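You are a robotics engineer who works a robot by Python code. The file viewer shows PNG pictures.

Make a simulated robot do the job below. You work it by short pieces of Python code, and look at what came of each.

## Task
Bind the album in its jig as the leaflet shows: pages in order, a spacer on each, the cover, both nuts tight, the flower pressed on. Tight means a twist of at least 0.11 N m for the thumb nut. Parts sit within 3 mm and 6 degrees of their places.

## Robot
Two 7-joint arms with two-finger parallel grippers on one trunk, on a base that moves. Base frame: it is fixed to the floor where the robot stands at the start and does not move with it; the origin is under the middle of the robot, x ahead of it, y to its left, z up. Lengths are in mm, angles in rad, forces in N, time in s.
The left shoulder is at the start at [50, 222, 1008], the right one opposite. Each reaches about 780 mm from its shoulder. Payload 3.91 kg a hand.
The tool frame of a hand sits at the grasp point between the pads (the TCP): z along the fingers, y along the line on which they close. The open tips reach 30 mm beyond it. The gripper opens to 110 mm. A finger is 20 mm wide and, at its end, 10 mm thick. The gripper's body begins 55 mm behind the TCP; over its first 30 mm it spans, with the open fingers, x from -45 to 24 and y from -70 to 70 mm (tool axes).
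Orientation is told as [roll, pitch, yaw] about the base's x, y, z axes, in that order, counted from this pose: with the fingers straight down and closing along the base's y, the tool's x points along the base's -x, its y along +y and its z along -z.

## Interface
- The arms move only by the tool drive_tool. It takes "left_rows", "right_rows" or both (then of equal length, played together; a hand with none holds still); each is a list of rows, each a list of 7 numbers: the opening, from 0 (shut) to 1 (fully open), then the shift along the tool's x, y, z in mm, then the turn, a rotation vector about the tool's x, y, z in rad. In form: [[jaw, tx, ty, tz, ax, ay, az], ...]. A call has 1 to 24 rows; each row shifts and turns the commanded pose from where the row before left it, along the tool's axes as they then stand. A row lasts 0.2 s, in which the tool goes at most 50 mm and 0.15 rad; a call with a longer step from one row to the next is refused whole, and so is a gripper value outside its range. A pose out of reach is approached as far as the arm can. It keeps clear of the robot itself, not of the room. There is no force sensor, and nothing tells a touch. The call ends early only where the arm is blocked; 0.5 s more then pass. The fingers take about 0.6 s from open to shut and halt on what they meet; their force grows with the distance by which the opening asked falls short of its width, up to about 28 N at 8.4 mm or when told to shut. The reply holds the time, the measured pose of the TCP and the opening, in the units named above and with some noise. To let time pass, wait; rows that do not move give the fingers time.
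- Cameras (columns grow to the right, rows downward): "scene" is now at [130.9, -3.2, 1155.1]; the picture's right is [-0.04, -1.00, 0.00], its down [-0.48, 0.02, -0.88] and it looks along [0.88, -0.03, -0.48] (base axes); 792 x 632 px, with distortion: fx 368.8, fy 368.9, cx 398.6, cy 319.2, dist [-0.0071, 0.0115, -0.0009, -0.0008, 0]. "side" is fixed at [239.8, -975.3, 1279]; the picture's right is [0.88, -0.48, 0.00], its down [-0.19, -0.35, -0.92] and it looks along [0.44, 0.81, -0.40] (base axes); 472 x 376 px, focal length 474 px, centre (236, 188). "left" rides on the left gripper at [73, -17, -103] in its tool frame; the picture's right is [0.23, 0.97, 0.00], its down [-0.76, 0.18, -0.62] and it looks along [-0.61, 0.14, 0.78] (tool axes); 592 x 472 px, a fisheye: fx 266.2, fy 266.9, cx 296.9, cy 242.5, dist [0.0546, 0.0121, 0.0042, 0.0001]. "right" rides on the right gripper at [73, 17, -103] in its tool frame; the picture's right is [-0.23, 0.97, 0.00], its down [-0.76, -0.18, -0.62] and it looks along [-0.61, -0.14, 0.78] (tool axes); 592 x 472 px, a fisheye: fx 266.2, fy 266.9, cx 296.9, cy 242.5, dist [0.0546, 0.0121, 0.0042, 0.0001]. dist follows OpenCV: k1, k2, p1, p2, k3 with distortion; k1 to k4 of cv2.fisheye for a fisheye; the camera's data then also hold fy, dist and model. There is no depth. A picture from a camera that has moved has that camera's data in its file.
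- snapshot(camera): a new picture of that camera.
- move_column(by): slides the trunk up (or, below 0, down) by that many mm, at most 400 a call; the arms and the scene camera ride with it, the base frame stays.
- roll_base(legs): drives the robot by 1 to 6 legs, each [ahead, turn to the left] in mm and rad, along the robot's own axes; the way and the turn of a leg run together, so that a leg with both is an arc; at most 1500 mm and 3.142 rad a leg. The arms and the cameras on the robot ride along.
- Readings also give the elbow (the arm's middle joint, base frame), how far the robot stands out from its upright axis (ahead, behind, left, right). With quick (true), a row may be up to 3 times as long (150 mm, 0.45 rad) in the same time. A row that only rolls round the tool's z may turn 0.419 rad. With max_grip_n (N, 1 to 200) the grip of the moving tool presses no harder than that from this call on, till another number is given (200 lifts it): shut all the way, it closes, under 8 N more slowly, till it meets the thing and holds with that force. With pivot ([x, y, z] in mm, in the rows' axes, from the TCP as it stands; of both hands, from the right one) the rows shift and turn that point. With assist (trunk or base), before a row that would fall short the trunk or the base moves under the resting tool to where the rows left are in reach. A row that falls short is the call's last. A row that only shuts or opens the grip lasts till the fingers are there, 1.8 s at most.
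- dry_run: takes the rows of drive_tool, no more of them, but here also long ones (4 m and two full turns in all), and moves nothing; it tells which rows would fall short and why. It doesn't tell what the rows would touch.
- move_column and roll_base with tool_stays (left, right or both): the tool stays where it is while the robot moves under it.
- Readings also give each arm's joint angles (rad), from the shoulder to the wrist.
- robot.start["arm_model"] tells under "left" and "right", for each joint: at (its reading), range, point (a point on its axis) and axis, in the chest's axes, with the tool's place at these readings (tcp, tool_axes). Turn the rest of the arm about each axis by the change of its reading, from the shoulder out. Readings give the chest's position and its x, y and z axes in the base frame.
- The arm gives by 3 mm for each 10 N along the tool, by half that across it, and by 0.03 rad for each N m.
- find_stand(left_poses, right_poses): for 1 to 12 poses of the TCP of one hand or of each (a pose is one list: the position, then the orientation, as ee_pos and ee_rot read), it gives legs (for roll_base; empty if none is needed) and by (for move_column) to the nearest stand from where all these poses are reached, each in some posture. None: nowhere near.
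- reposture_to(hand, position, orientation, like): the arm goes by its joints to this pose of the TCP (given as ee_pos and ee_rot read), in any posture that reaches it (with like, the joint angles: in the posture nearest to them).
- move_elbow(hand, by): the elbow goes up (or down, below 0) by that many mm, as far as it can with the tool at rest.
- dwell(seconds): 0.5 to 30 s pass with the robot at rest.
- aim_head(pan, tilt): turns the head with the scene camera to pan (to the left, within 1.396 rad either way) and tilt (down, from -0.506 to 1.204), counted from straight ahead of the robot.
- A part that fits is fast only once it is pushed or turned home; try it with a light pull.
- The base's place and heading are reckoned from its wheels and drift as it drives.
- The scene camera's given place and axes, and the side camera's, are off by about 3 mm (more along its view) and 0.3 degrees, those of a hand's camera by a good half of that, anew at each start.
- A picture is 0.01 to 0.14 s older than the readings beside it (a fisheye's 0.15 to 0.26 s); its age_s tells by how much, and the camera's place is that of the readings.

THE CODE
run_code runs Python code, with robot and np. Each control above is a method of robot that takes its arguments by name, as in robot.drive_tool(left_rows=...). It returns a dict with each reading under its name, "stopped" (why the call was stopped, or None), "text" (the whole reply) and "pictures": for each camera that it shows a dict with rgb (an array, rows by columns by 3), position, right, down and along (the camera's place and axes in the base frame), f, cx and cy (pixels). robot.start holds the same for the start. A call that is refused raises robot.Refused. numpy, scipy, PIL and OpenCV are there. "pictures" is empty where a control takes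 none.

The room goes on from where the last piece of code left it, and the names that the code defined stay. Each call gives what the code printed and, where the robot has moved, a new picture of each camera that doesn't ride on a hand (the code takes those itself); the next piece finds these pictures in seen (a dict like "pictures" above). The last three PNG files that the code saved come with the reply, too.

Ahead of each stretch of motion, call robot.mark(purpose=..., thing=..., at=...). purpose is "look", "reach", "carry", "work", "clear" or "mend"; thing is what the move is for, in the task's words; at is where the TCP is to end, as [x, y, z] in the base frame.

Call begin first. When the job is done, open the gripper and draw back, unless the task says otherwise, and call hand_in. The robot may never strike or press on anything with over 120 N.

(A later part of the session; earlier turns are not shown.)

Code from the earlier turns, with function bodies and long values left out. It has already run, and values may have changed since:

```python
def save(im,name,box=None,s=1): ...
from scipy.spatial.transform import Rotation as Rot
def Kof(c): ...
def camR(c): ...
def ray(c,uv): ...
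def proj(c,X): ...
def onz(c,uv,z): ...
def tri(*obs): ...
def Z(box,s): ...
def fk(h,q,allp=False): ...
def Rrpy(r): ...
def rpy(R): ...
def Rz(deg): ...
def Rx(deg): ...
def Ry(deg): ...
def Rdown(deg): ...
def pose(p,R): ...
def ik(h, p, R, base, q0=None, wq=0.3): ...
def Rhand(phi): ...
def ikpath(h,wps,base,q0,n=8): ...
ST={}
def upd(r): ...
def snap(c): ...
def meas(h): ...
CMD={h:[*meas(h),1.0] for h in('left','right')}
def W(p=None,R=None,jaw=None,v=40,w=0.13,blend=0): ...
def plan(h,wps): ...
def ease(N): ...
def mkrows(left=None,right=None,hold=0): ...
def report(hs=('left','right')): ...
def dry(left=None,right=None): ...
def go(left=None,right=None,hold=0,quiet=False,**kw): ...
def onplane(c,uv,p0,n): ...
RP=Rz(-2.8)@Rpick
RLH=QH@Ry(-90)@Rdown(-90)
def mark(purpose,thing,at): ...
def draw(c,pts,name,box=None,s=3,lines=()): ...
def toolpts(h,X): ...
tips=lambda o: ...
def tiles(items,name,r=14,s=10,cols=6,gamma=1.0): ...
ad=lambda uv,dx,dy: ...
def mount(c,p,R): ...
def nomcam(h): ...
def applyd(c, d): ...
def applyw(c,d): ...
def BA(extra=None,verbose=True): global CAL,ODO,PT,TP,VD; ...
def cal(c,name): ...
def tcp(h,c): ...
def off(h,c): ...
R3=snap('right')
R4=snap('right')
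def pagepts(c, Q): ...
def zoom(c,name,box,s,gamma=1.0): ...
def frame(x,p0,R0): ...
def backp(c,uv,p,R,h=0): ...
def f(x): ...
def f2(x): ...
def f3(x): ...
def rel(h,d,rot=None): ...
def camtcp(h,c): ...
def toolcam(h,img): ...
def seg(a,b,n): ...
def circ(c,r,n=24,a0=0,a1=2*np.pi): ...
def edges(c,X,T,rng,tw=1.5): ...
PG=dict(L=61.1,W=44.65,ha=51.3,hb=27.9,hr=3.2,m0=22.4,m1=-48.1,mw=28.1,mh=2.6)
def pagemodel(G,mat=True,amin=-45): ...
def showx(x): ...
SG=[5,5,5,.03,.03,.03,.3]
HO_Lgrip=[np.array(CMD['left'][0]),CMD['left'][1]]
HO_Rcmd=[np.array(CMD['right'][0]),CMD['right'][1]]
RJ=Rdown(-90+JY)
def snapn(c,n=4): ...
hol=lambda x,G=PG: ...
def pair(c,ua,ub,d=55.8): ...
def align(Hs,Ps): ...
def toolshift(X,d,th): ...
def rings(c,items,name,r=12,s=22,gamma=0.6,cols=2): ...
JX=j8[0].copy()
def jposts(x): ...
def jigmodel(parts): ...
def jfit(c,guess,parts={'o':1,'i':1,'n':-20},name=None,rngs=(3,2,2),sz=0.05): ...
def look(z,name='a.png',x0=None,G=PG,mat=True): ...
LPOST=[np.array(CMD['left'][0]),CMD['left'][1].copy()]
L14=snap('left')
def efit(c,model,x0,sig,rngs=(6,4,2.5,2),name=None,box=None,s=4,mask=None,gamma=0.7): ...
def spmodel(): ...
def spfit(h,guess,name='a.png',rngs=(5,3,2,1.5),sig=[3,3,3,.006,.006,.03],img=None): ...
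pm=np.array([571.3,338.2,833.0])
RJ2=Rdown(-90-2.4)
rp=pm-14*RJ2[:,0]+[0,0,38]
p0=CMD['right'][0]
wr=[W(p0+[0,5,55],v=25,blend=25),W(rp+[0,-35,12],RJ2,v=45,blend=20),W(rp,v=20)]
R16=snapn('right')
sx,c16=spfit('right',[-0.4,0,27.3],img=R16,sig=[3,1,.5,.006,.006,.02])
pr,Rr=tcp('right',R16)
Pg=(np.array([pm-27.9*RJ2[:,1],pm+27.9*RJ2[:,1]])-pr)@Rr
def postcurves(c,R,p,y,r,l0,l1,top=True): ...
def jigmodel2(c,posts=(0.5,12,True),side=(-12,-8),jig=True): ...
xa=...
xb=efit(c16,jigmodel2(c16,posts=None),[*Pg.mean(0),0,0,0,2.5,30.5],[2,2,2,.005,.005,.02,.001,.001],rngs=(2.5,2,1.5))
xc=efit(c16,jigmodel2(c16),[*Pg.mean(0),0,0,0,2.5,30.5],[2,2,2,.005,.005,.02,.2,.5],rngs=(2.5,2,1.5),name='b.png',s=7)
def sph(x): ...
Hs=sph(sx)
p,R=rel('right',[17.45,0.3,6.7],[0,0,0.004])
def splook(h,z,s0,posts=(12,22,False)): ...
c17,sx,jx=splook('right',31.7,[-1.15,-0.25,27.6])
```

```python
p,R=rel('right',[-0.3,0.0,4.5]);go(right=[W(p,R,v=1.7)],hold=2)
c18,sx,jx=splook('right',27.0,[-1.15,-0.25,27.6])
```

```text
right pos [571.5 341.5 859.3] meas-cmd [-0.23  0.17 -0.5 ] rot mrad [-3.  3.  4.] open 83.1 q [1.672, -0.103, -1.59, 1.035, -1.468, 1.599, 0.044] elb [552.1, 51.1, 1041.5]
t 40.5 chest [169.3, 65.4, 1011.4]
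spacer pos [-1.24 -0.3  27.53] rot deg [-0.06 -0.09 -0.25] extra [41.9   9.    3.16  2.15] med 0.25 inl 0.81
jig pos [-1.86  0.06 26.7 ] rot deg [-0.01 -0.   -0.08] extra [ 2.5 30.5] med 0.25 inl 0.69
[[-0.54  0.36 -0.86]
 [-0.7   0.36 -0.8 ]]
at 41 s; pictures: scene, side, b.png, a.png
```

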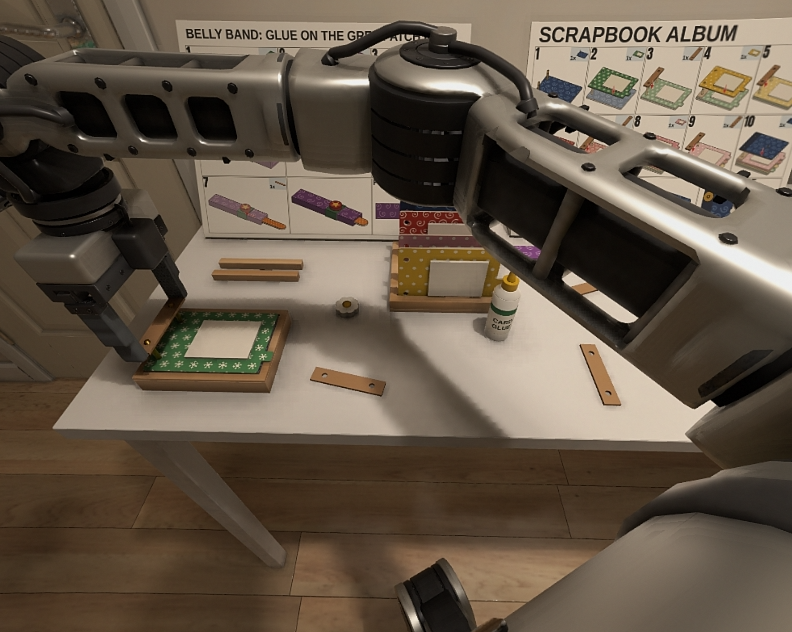

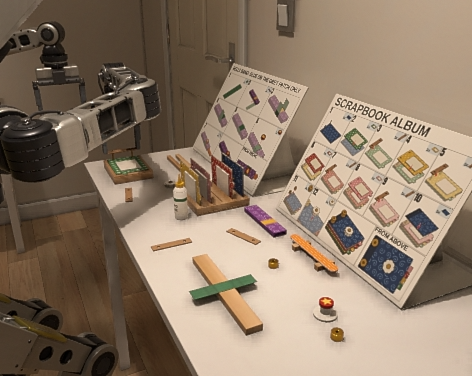

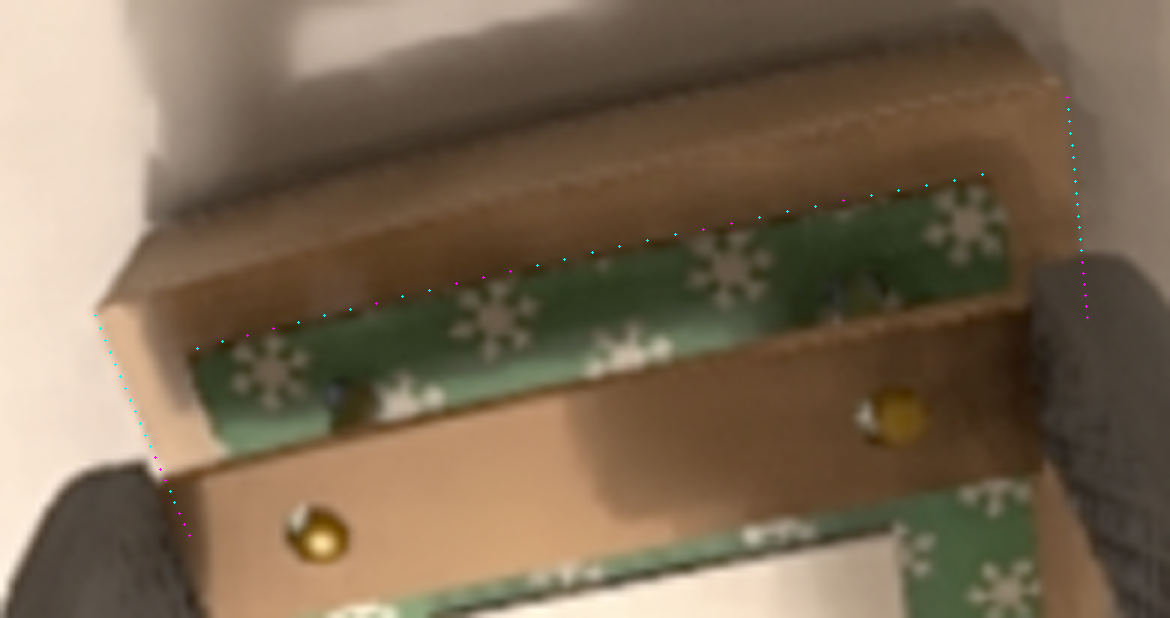

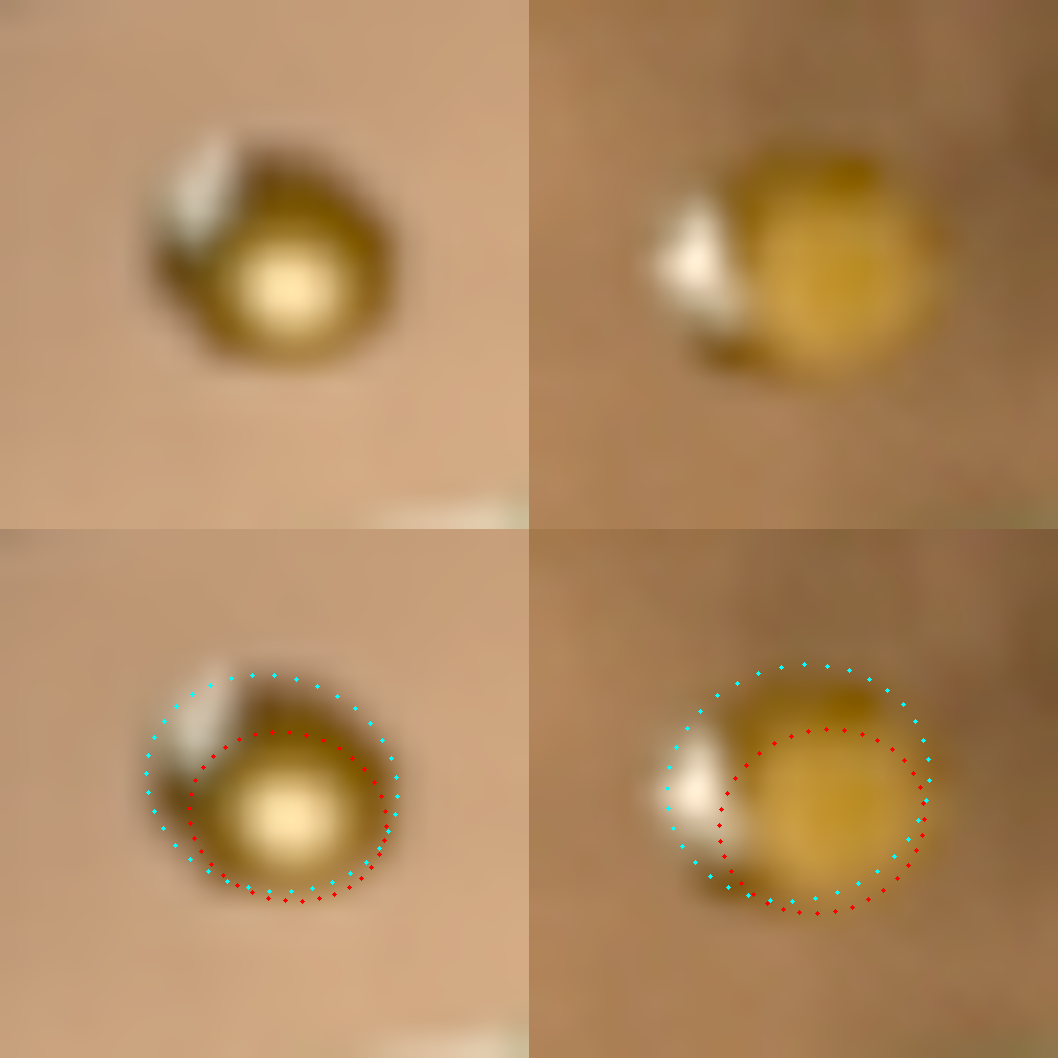

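```python
c14=toolcam('left',L14)
xx=efit(c14,pagemodel(PG),[3,0,29.5,0,0,0,3.1],SG);print(showx(xx))
print(showx(jfit(c14,[53.4,0.5,0.2],parts={'o':1,'n':-20,'f':-10},sz=2)))
RPOST=[np.array(CMD['right'][0]),CMD['right'][1].copy()]  # post tops at tool z 26.7
p,R=rel('right',[-0.2,0.5,26.2]);mark('carry','spacer',p);go(right=[W(p,R,v=7)],hold=2)
img=snapn('right');sx,c=spfit('right',[-1.15,-0.25,27.6],img=img,sig=[1,.5,1,.003,.003,.01],rngs=(2,1.5),name=None)
xb=efit(c,jigmodel2(c,posts=(0.5,12,True),side=(11,11)),[-1.5,0,0.5,0,0,0,2.55,30.5],[2,2,1,.003,.003,.02,.1,.001],rngs=(2.5,2,1.5),name='a.png',s=5,box=(190,110,430,270));print('jig',showx(xb))
```

```text
pos [ 3.32 -0.01 28.09] rot deg [0.56 0.89 0.11] extra [3.13] med 0.33 inl 0.82
pos [53.42  0.46  0.76] rot deg [ 0.44  0.01 -0.23] extra [18.6  10.71 53.43 45.52 30.51] med 0.09 inl 1.00
right pos [571.6 341.3 835.9] meas-cmd [-0.62  0.19  2.3 ] rot mrad [-1.  1.  4.] open 83.1 q [1.632, -0.101, -1.614, 1.04, -1.492, 1.559, 0.045] elb [554.8, 52.2, 1030.4]
t 42.0 chest [169.1, 65.2, 1011.4]
spacer pos [-3.1  -1.02 29.46] rot deg [-0.04  0.07 -0.08] extra [41.9   9.    3.36  1.86] med 0.35 inl 0.74
jig pos [-2.4  -0.76  3.07] rot deg [-0.15 -0.2   0.09] extra [ 2.46 30.5 ] med 0.15 inl 0.94
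at 42 s; pictures: scene, side, a.png
```

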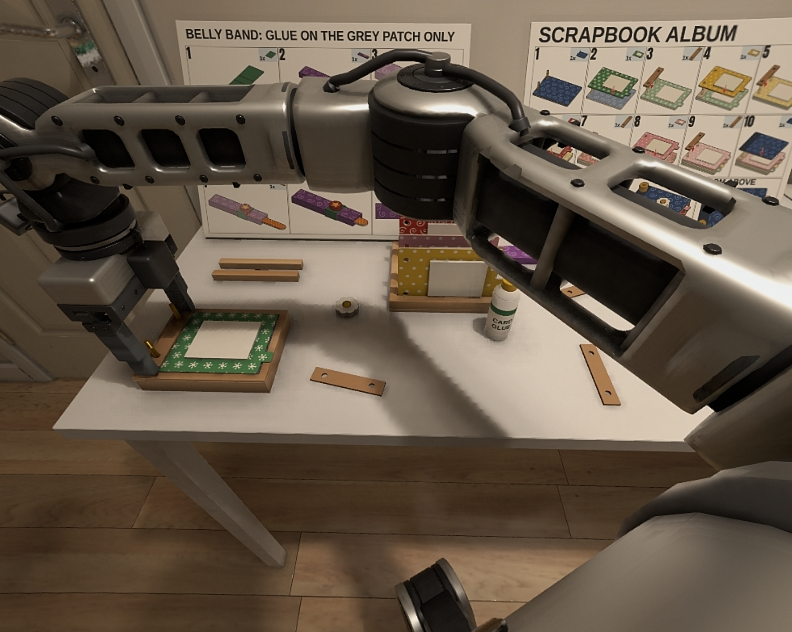

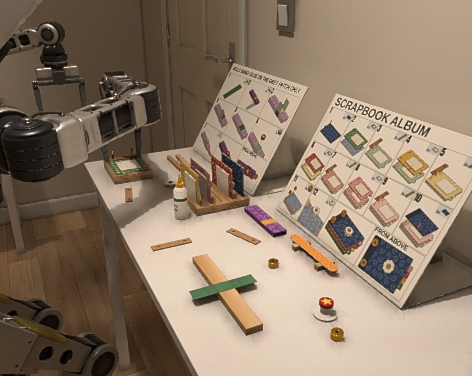

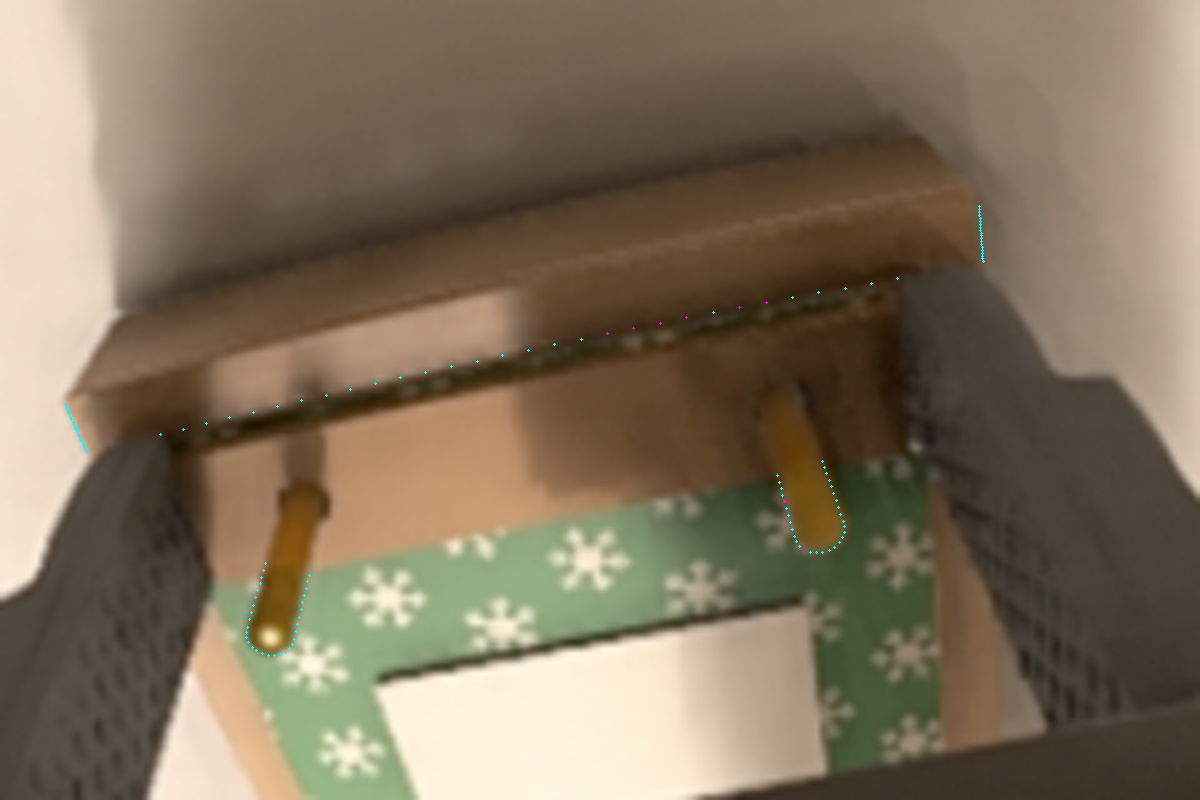

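```python
ROFF=np.array([1.0,0.8,0.])
def prepick(k): return PT[k+' TR']-57*RP[:,2]-ROFF
mark('clear','spacer',CMD['right'][0]+[0,0,60])
p,R=rel('right',[0,0,-2.6]);go(right=[W(p,jaw=94/110)],hold=1,quiet=True,max_grip_n=200)
R19=snap('right')
p0=CMD['right'][0];pre=prepick('yel')
wr=[W(p0+[0,0,70],v=30,blend=25),W([630,60,965],jaw=40/110,R=Rx(30)@RJ2,v=48,blend=60),W(pre+[0,-8,25],RP,16/110,v=40,blend=15),W(pre,v=25)]
dry(right=wr)
mark('reach','yellow page',PT['yel TR']-12*RP[:,2])
go(right=wr,hold=2)
R20=snap('right');print(off('right',R20))
draw(cal(R20,'right'),[PT[k+s] for k in('yel','pink','red','cov') for s in(' TL',' TR')],'a.png',(200,20,440,240),5)
save(seen['scene']['rgb'] if False else snap('scene')['rgb'],'b.png',(120,280,320,410),6)
```

```text
rows 15
every row is in reach
right pos [639.9 -91.9 913.3] meas-cmd [ 0.06 -2.97 -1.14] rot mrad [3. 2. 6.] open 15.6 q [1.391, 1.749, -1.271, 2.012, -0.881, 1.147, -0.925] elb [403.7, -397.6, 1016.4]
t 46.4 chest [168.6, 65.0, 1006.5]
[ 0.72 -3.72 -0.45]
at 46 s; pictures: scene, side, a.png, b.png
```

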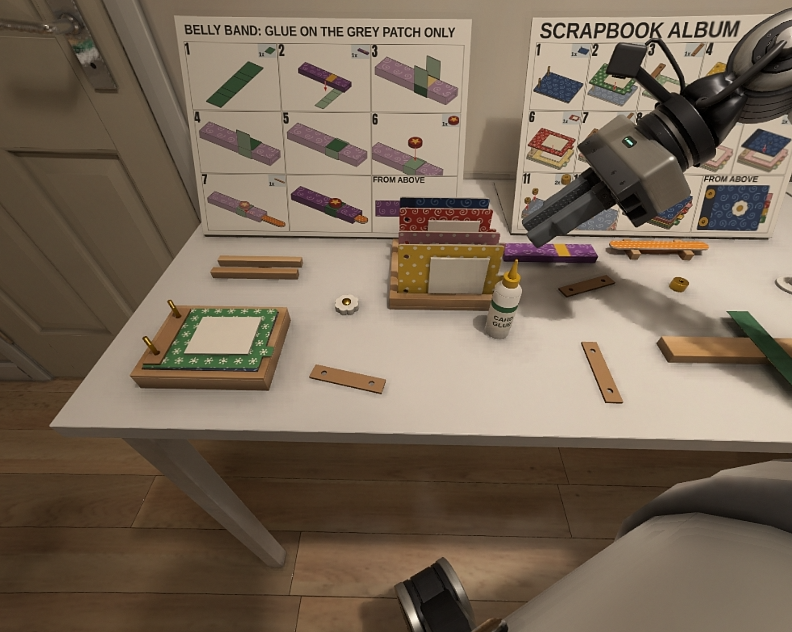

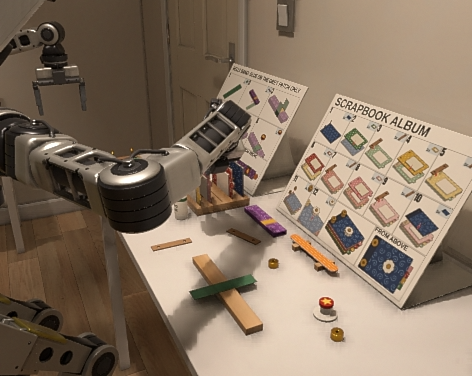

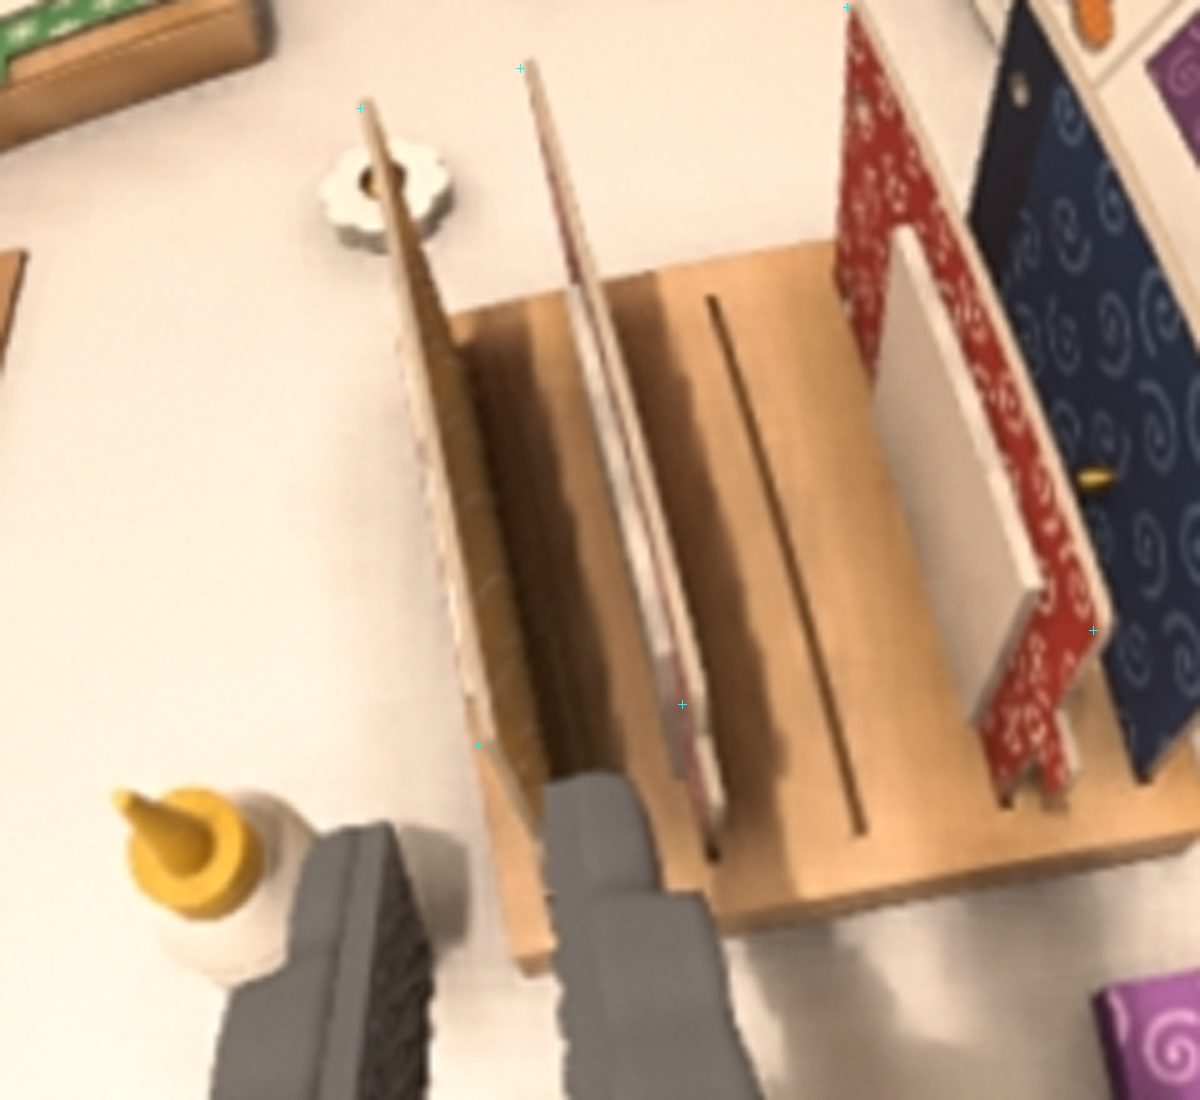

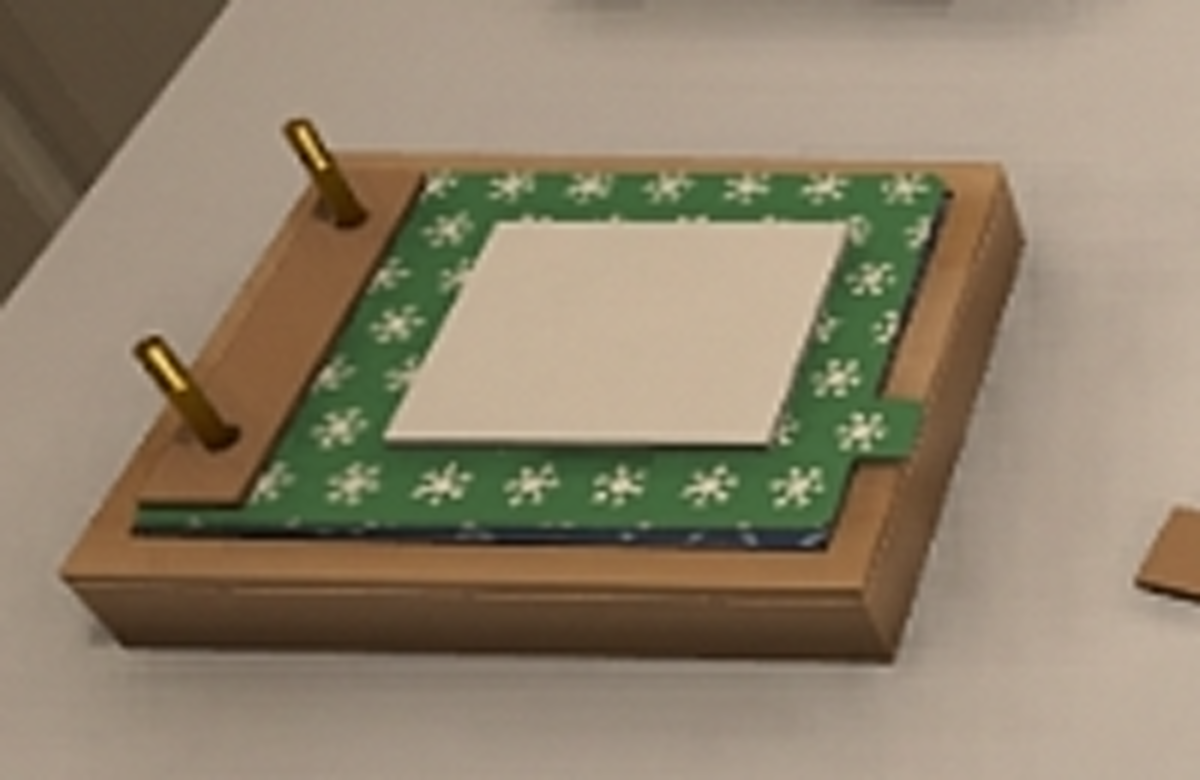

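```python
def pick(k,img,corr=(0,0,0),depth=18):
    pc,Rc=camtcp('right',img)
    tgt=PT[k+' TR']+np.array(corr)+(depth-30)*RP[:,2]
    g=CMD['right'][0]+tgt-pc
    go(right=[W(g,v=25)],hold=1)
    a=snap('right')
    return a
R21=pick('yel',R20,(1,0.5,0))
save(np.hstack([R3['rgb'][100:260,230:380],R21['rgb'][100:260,230:380]]),'a.png',None,5)
```

```text
right pos [641.6 -52.1 880.5] meas-cmd [-0.41 -0.72 -1.87] rot mrad [5. 3. 4.] open 15.6 q [1.328, 1.655, -1.312, 2.058, -0.979, 0.995, -0.855] elb [430.7, -387.8, 1011.7]
t 47.4 chest [168.6, 65.0, 1006.5]
at 47 s; pictures: scene, side, a.png
```

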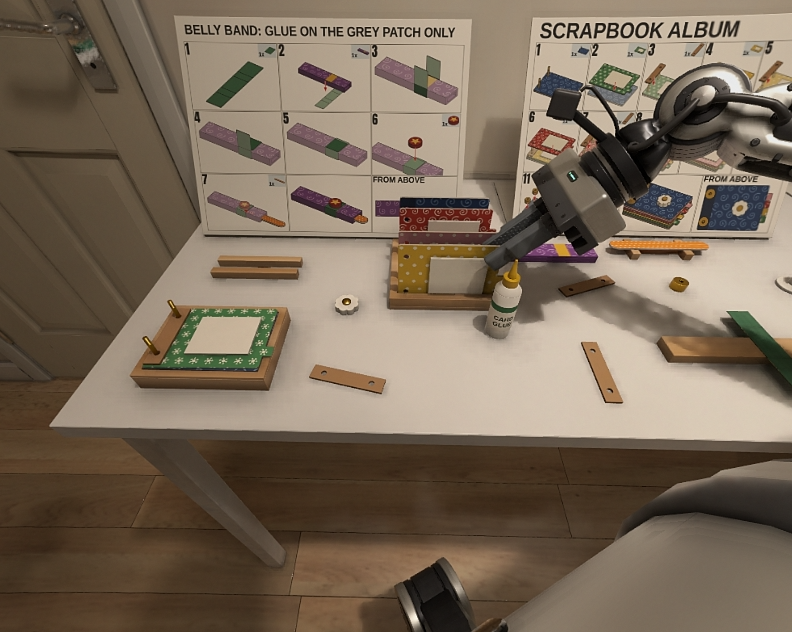

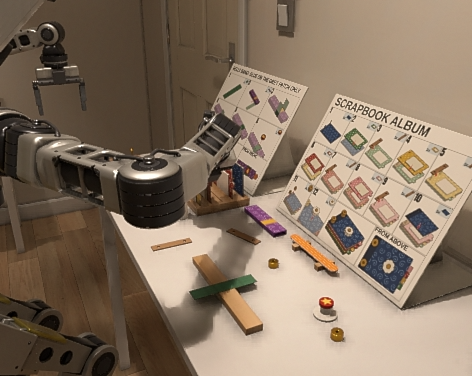

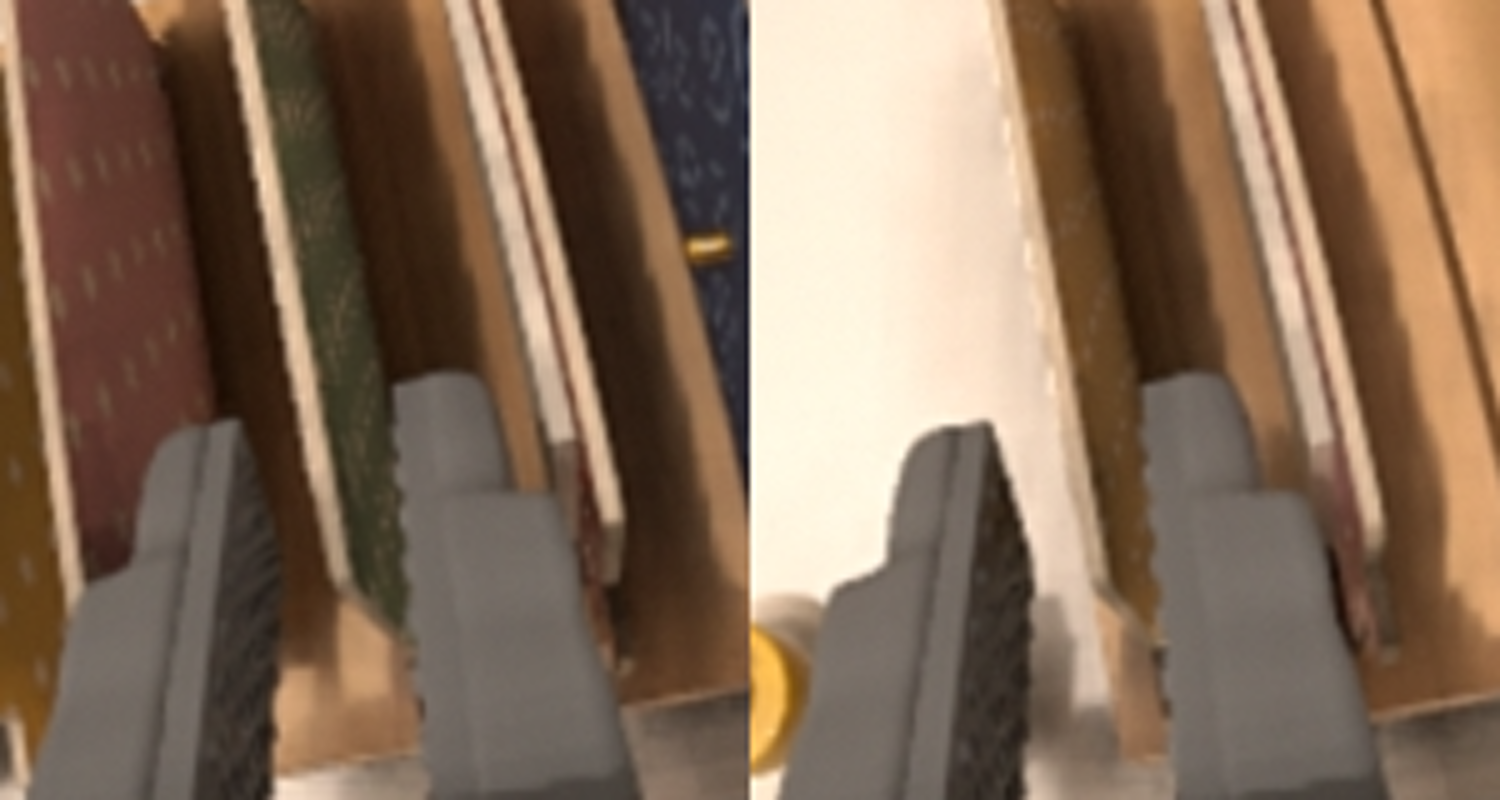

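```python
S21=snapn('scene')
save(S21['rgb'],'a.png',(450,215,540,295),12)
print(camtcp('right',R21)[0],camtcp('right',R4)[0],camtcp('right',R3)[0])
```

```text
[641.95 -52.43 880.91] [699.21 -57.13 882.78] [699.3  -56.08 881.5 ]
at 47 s; pictures: a.png
```

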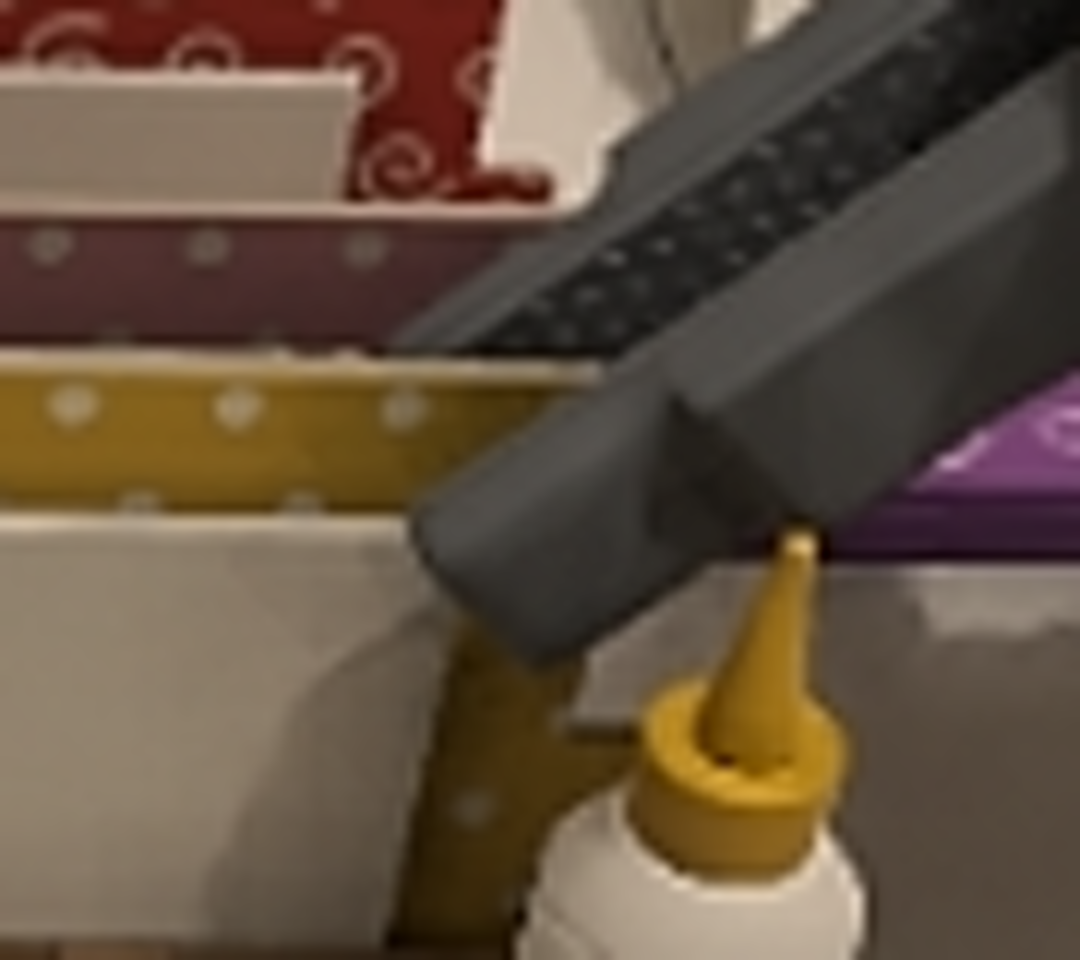

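```python
p,R=rel('right',[0,0.8,-3.5])
go(right=[W(p,v=4)],quiet=True)
go(right=[W(jaw=0)],hold=1)
assert ST['right_opening']<2.5
def tohand(thing,dl=(0,0,0)):
    p0=CMD['right'][0]
    wr=[W(p0+[0,0,25],v=18),W(p0+[0,0,128],v=40,blend=25),W(HO_Rcmd[0],HO_Rcmd[1])]
    pl=HO_Lgrip[0]-17*RLH[:,2]+RLH@np.array(dl,float)
    wl=[W([505,265,1020],RLH,jaw=1.0,blend=50),W(pl,v=25)]
    mark('carry',thing,HO_Rcmd[0])
    go(left=wl,right=wr,hold=2)
tohand('yellow page')
L22=snapn('left');x22=efit(toolcam('left',L22),pagemodel(PG),[3,0,42.5,0,0,0,3.05],SG,rngs=(9,6,4,2.5,2),name='a.png');print(showx(x22))
```

```text
right pos [643.4 -55.5 883.4] meas-cmd [ 0.72 -1.61 -1.45] rot mrad [ 1. -4.  2.] open 1.3 q [1.332, 1.662, -1.306, 2.053, -0.972, 1.007, -0.86] elb [428.7, -386.6, 1015.8]
t 48.9 chest [168.7, 65.0, 1006.5]
left pos [536.7 166.2 991.6] meas-cmd [-0.19  0.9   0.81] rot mrad [ 0.  2. -4.] open 107.6 q [2.084, 0.209, -1.536, 1.89, 1.59, -1.388, -0.272] elb [334.5, 433.6, 1151.9]
right pos [603.9  98.6 980.5] meas-cmd [-0.84 -1.79  0.17] rot mrad [-2.  1.  3.] open 1.3 q [1.457, 1.04, -1.29, 1.665, -0.469, 1.339, -0.086] elb [564.1, -269.3, 994.0]
t 52.1 chest [168.4, 64.7, 1008.3]
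pos [ 1.65 -0.28 43.72] rot deg [-0.39  0.62 -0.46] extra [2.89] med 0.25 inl 0.90
at 52 s; pictures: scene, side, a.png
```

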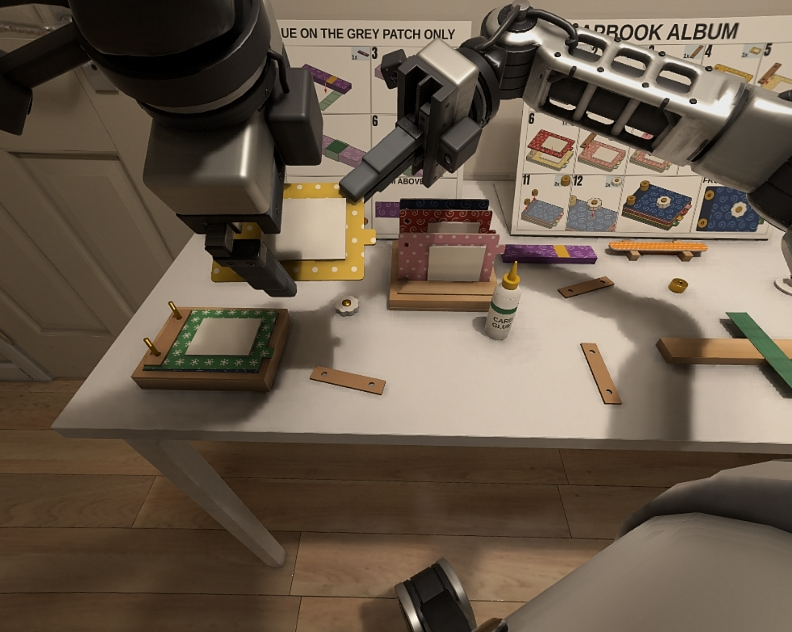

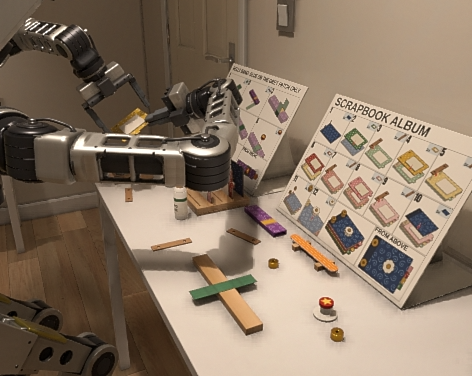

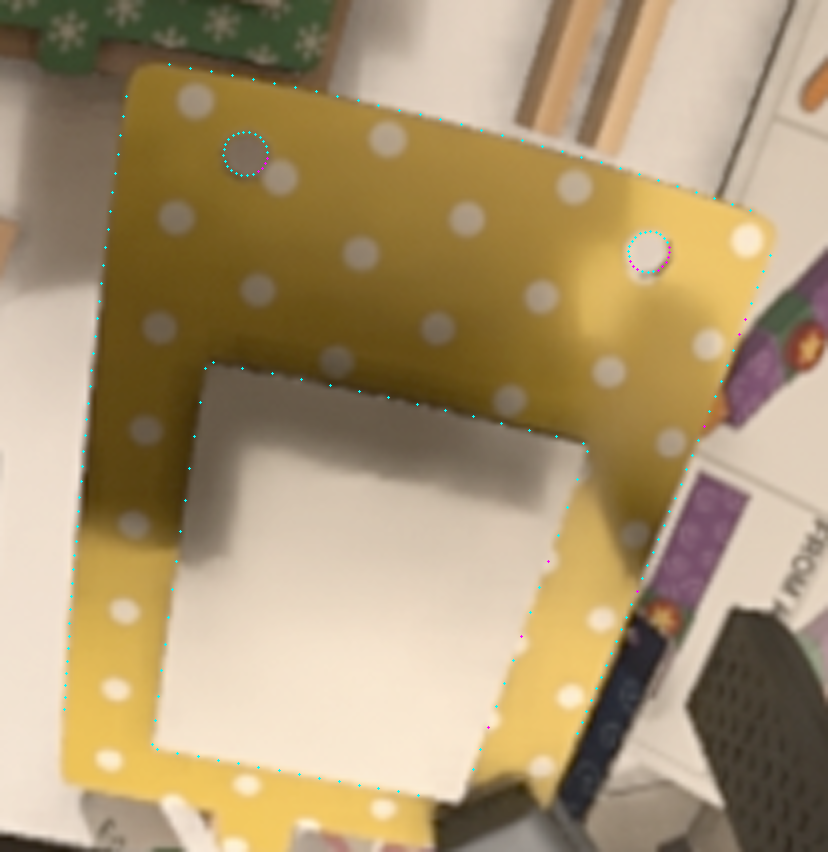

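```python
def take(x,thing,G=PG,mat=True,zt=25.0):
    p,R=rel('left',[x[0]-3,x[1],x[2]-zt],[0,0,x[5]])
    mark('reach',thing,p)
    go(left=[W(p,R,jaw=100/110,v=10)],quiet=True)
    go(left=[W(jaw=80/110)],hold=3,max_grip_n=12)
    L=snapn('left');xx=efit(toolcam('left',L),pagemodel(G,mat),[3,0,zt,0,0,0,3.05],SG,name='a.png');print(showx(xx))
    save(snap('right')['rgb'],'b.png',(200,60,320,200),5)
    return xx[0]
xY=take(x22[0],'yellow page')
```

```text
left pos [546.3 164.6 973.8] meas-cmd [ 0.29  0.65 -0.64] rot mrad [-3.  3. -5.] open 89.3 q [2.047, 0.199, -1.567, 1.883, 1.546, -1.36, -0.262] elb [341.6, 433.5, 1143.9]
t 54.7 chest [168.4, 64.7, 1008.3]
pos [ 2.75  0.06 23.12] rot deg [0.21 1.07 0.05] extra [2.99] med 0.23 inl 0.92
at 55 s; pictures: scene, side, a.png, b.png
```

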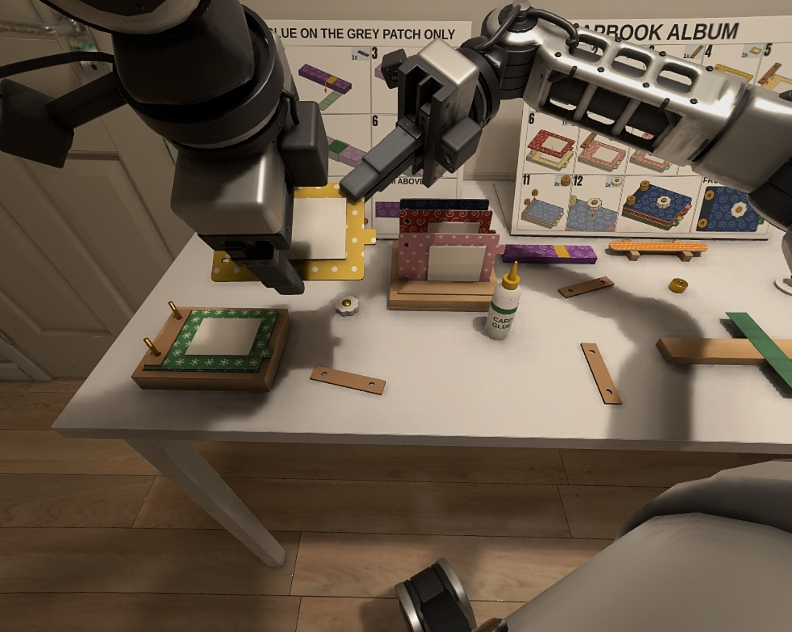

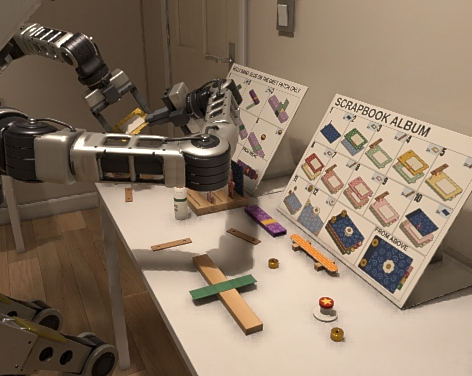

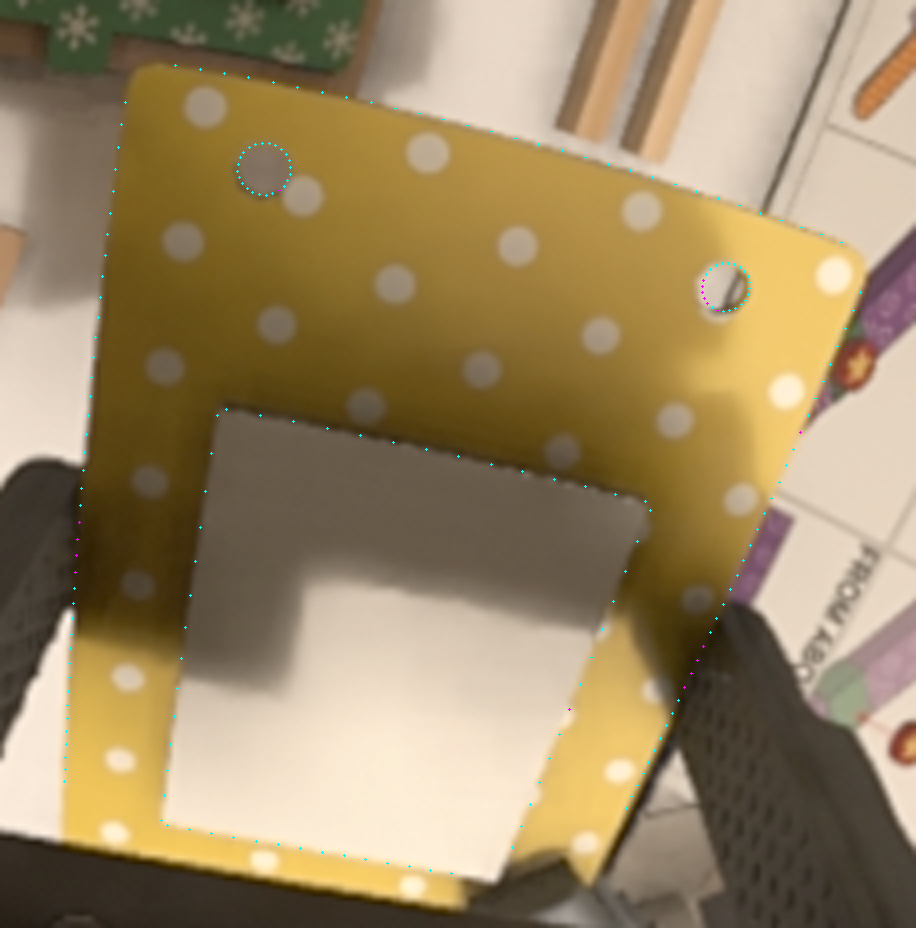

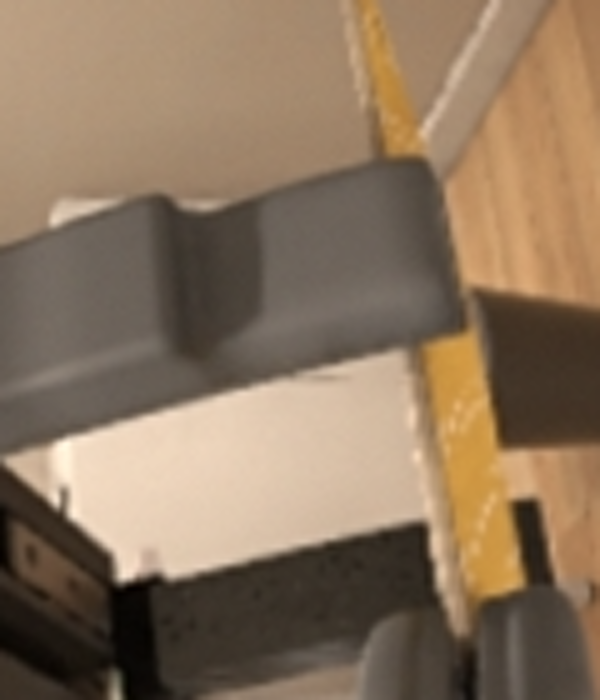

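```python
def spacer_pose(a,b,near):
    c=(PT[a]+PT[b])/2;d=PT[a]-PT[b];yaw=np.degrees(np.arctan2(d[1],d[0]))-90
    yaw=near+((yaw-near+90)%180-90);return c,Rdown(yaw),yaw
def tojig(x,thing,wr,G=PG,t=1.5,gap=3.5):
    H=hol(x,G).mean(0)
    lp=LPOST[0]+RJ@(np.array([54.3,0.6,23.7])-H-[0,0,t+gap])
    wl=[W(CMD['left'][0]+[0,30,0],v=20,blend=12),W(lp+[0,-12,26],RJ,blend=15),W(lp,v=15)]
    mark('clear',thing,rel('right',[0,0,-40])[0])
    go(right=[W(jaw=18/110)],hold=1,quiet=True)
    mark('carry',thing,lp)
    go(left=wl,right=wr,hold=2)
    return H[2]+t+gap
c3,Rs3,y3=spacer_pose('s3 hF','s3 hN',-93);print(c3,y3)
wr=[W(rel('right',[0,0,-40])[0],v=30,blend=15),W([560,-70,960],Rx(15)@Rs3,jaw=104/110,v=45,blend=50),W([c3[0],c3[1],890],Rs3,blend=20),W([c3[0],c3[1],828],v=30)]
keep=list(CMD['right']);dry(right=wr+[W([c3[0],c3[1],809])])
```

```text
[ 532.57 -153.87  781.81] -92.999357977856
rows 17
every row is in reach
at 55 s; pictures: scene, side
```

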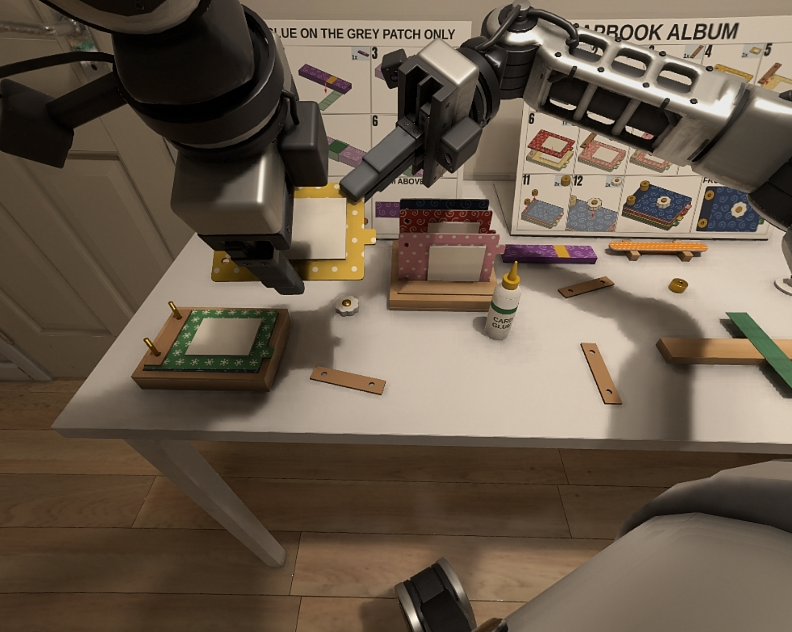

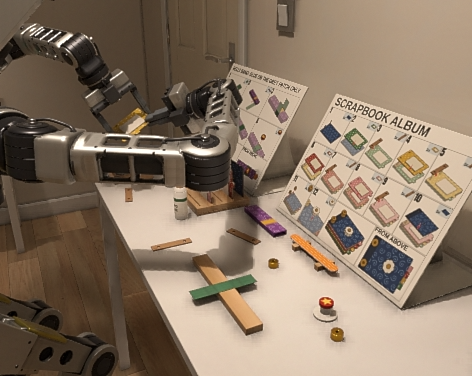

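```python
zt=tojig(xY,'yellow page',wr);print(zt)
def look(z,x0,name='a.png',G=PG,mat=True):
    L=snapn('left');c=toolcam('left',L)
    x=efit(c,pagemodel(G,mat),x0,[1,1,1,.01,.01,.01,.05],rngs=(3,2));print('page',showx(x))
    H=hol(x[0],G);j=jfit(c,[*H.mean(0)[:2],z],parts={'o':1,'n':-10},rngs=(5,3,2,2),name='b.png');print('jig',showx(j))
    Pp=jposts(j[0]);print(Pp-H)
    rings(c,[(H[i],[(H[i],3.03,(0,255,255)),(Pp[i],2.5,(255,0,0))]) for i in(0,1)],name)
    return c,x[0],j[0],Pp-H
c,xx,jj,e=look(zt,xY)
```

```text
left pos [568.8 285.3 860.6] meas-cmd [0.87 1.49 0.37] rot mrad [-5. -2.  1.] open 89.3 q [1.789, 0.307, -1.719, 1.529, 1.784, -1.494, -0.852] elb [345.6, 476.0, 1065.8]
right pos [ 533.6 -155.   827.7] meas-cmd [ 1.03 -1.13 -0.3 ] rot mrad [-3. -2.  5.] open 103.6 q [1.478, 1.801, -1.442, 2.473, -1.531, 1.58, -0.414] elb [387.9, -400.2, 1014.5]
t 59.2 chest [169.2, 65.1, 1006.5]
27.157741519252355
page pos [ 2.65 -0.03 23.26] rot deg [ 0.06  1.07 -0.01] extra [3.02] med 0.22 inl 0.95
jig pos [53.26 -0.21 27.16] rot deg [ 0.44  0.   -0.25] extra [18.6  10.71 53.43 45.52 30.51] med 0.18 inl 0.95
[[-0.8  -0.17  4.67]
 [-0.56 -0.17  5.04]]
at 59 s; pictures: scene, side, b.png, a.png
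```

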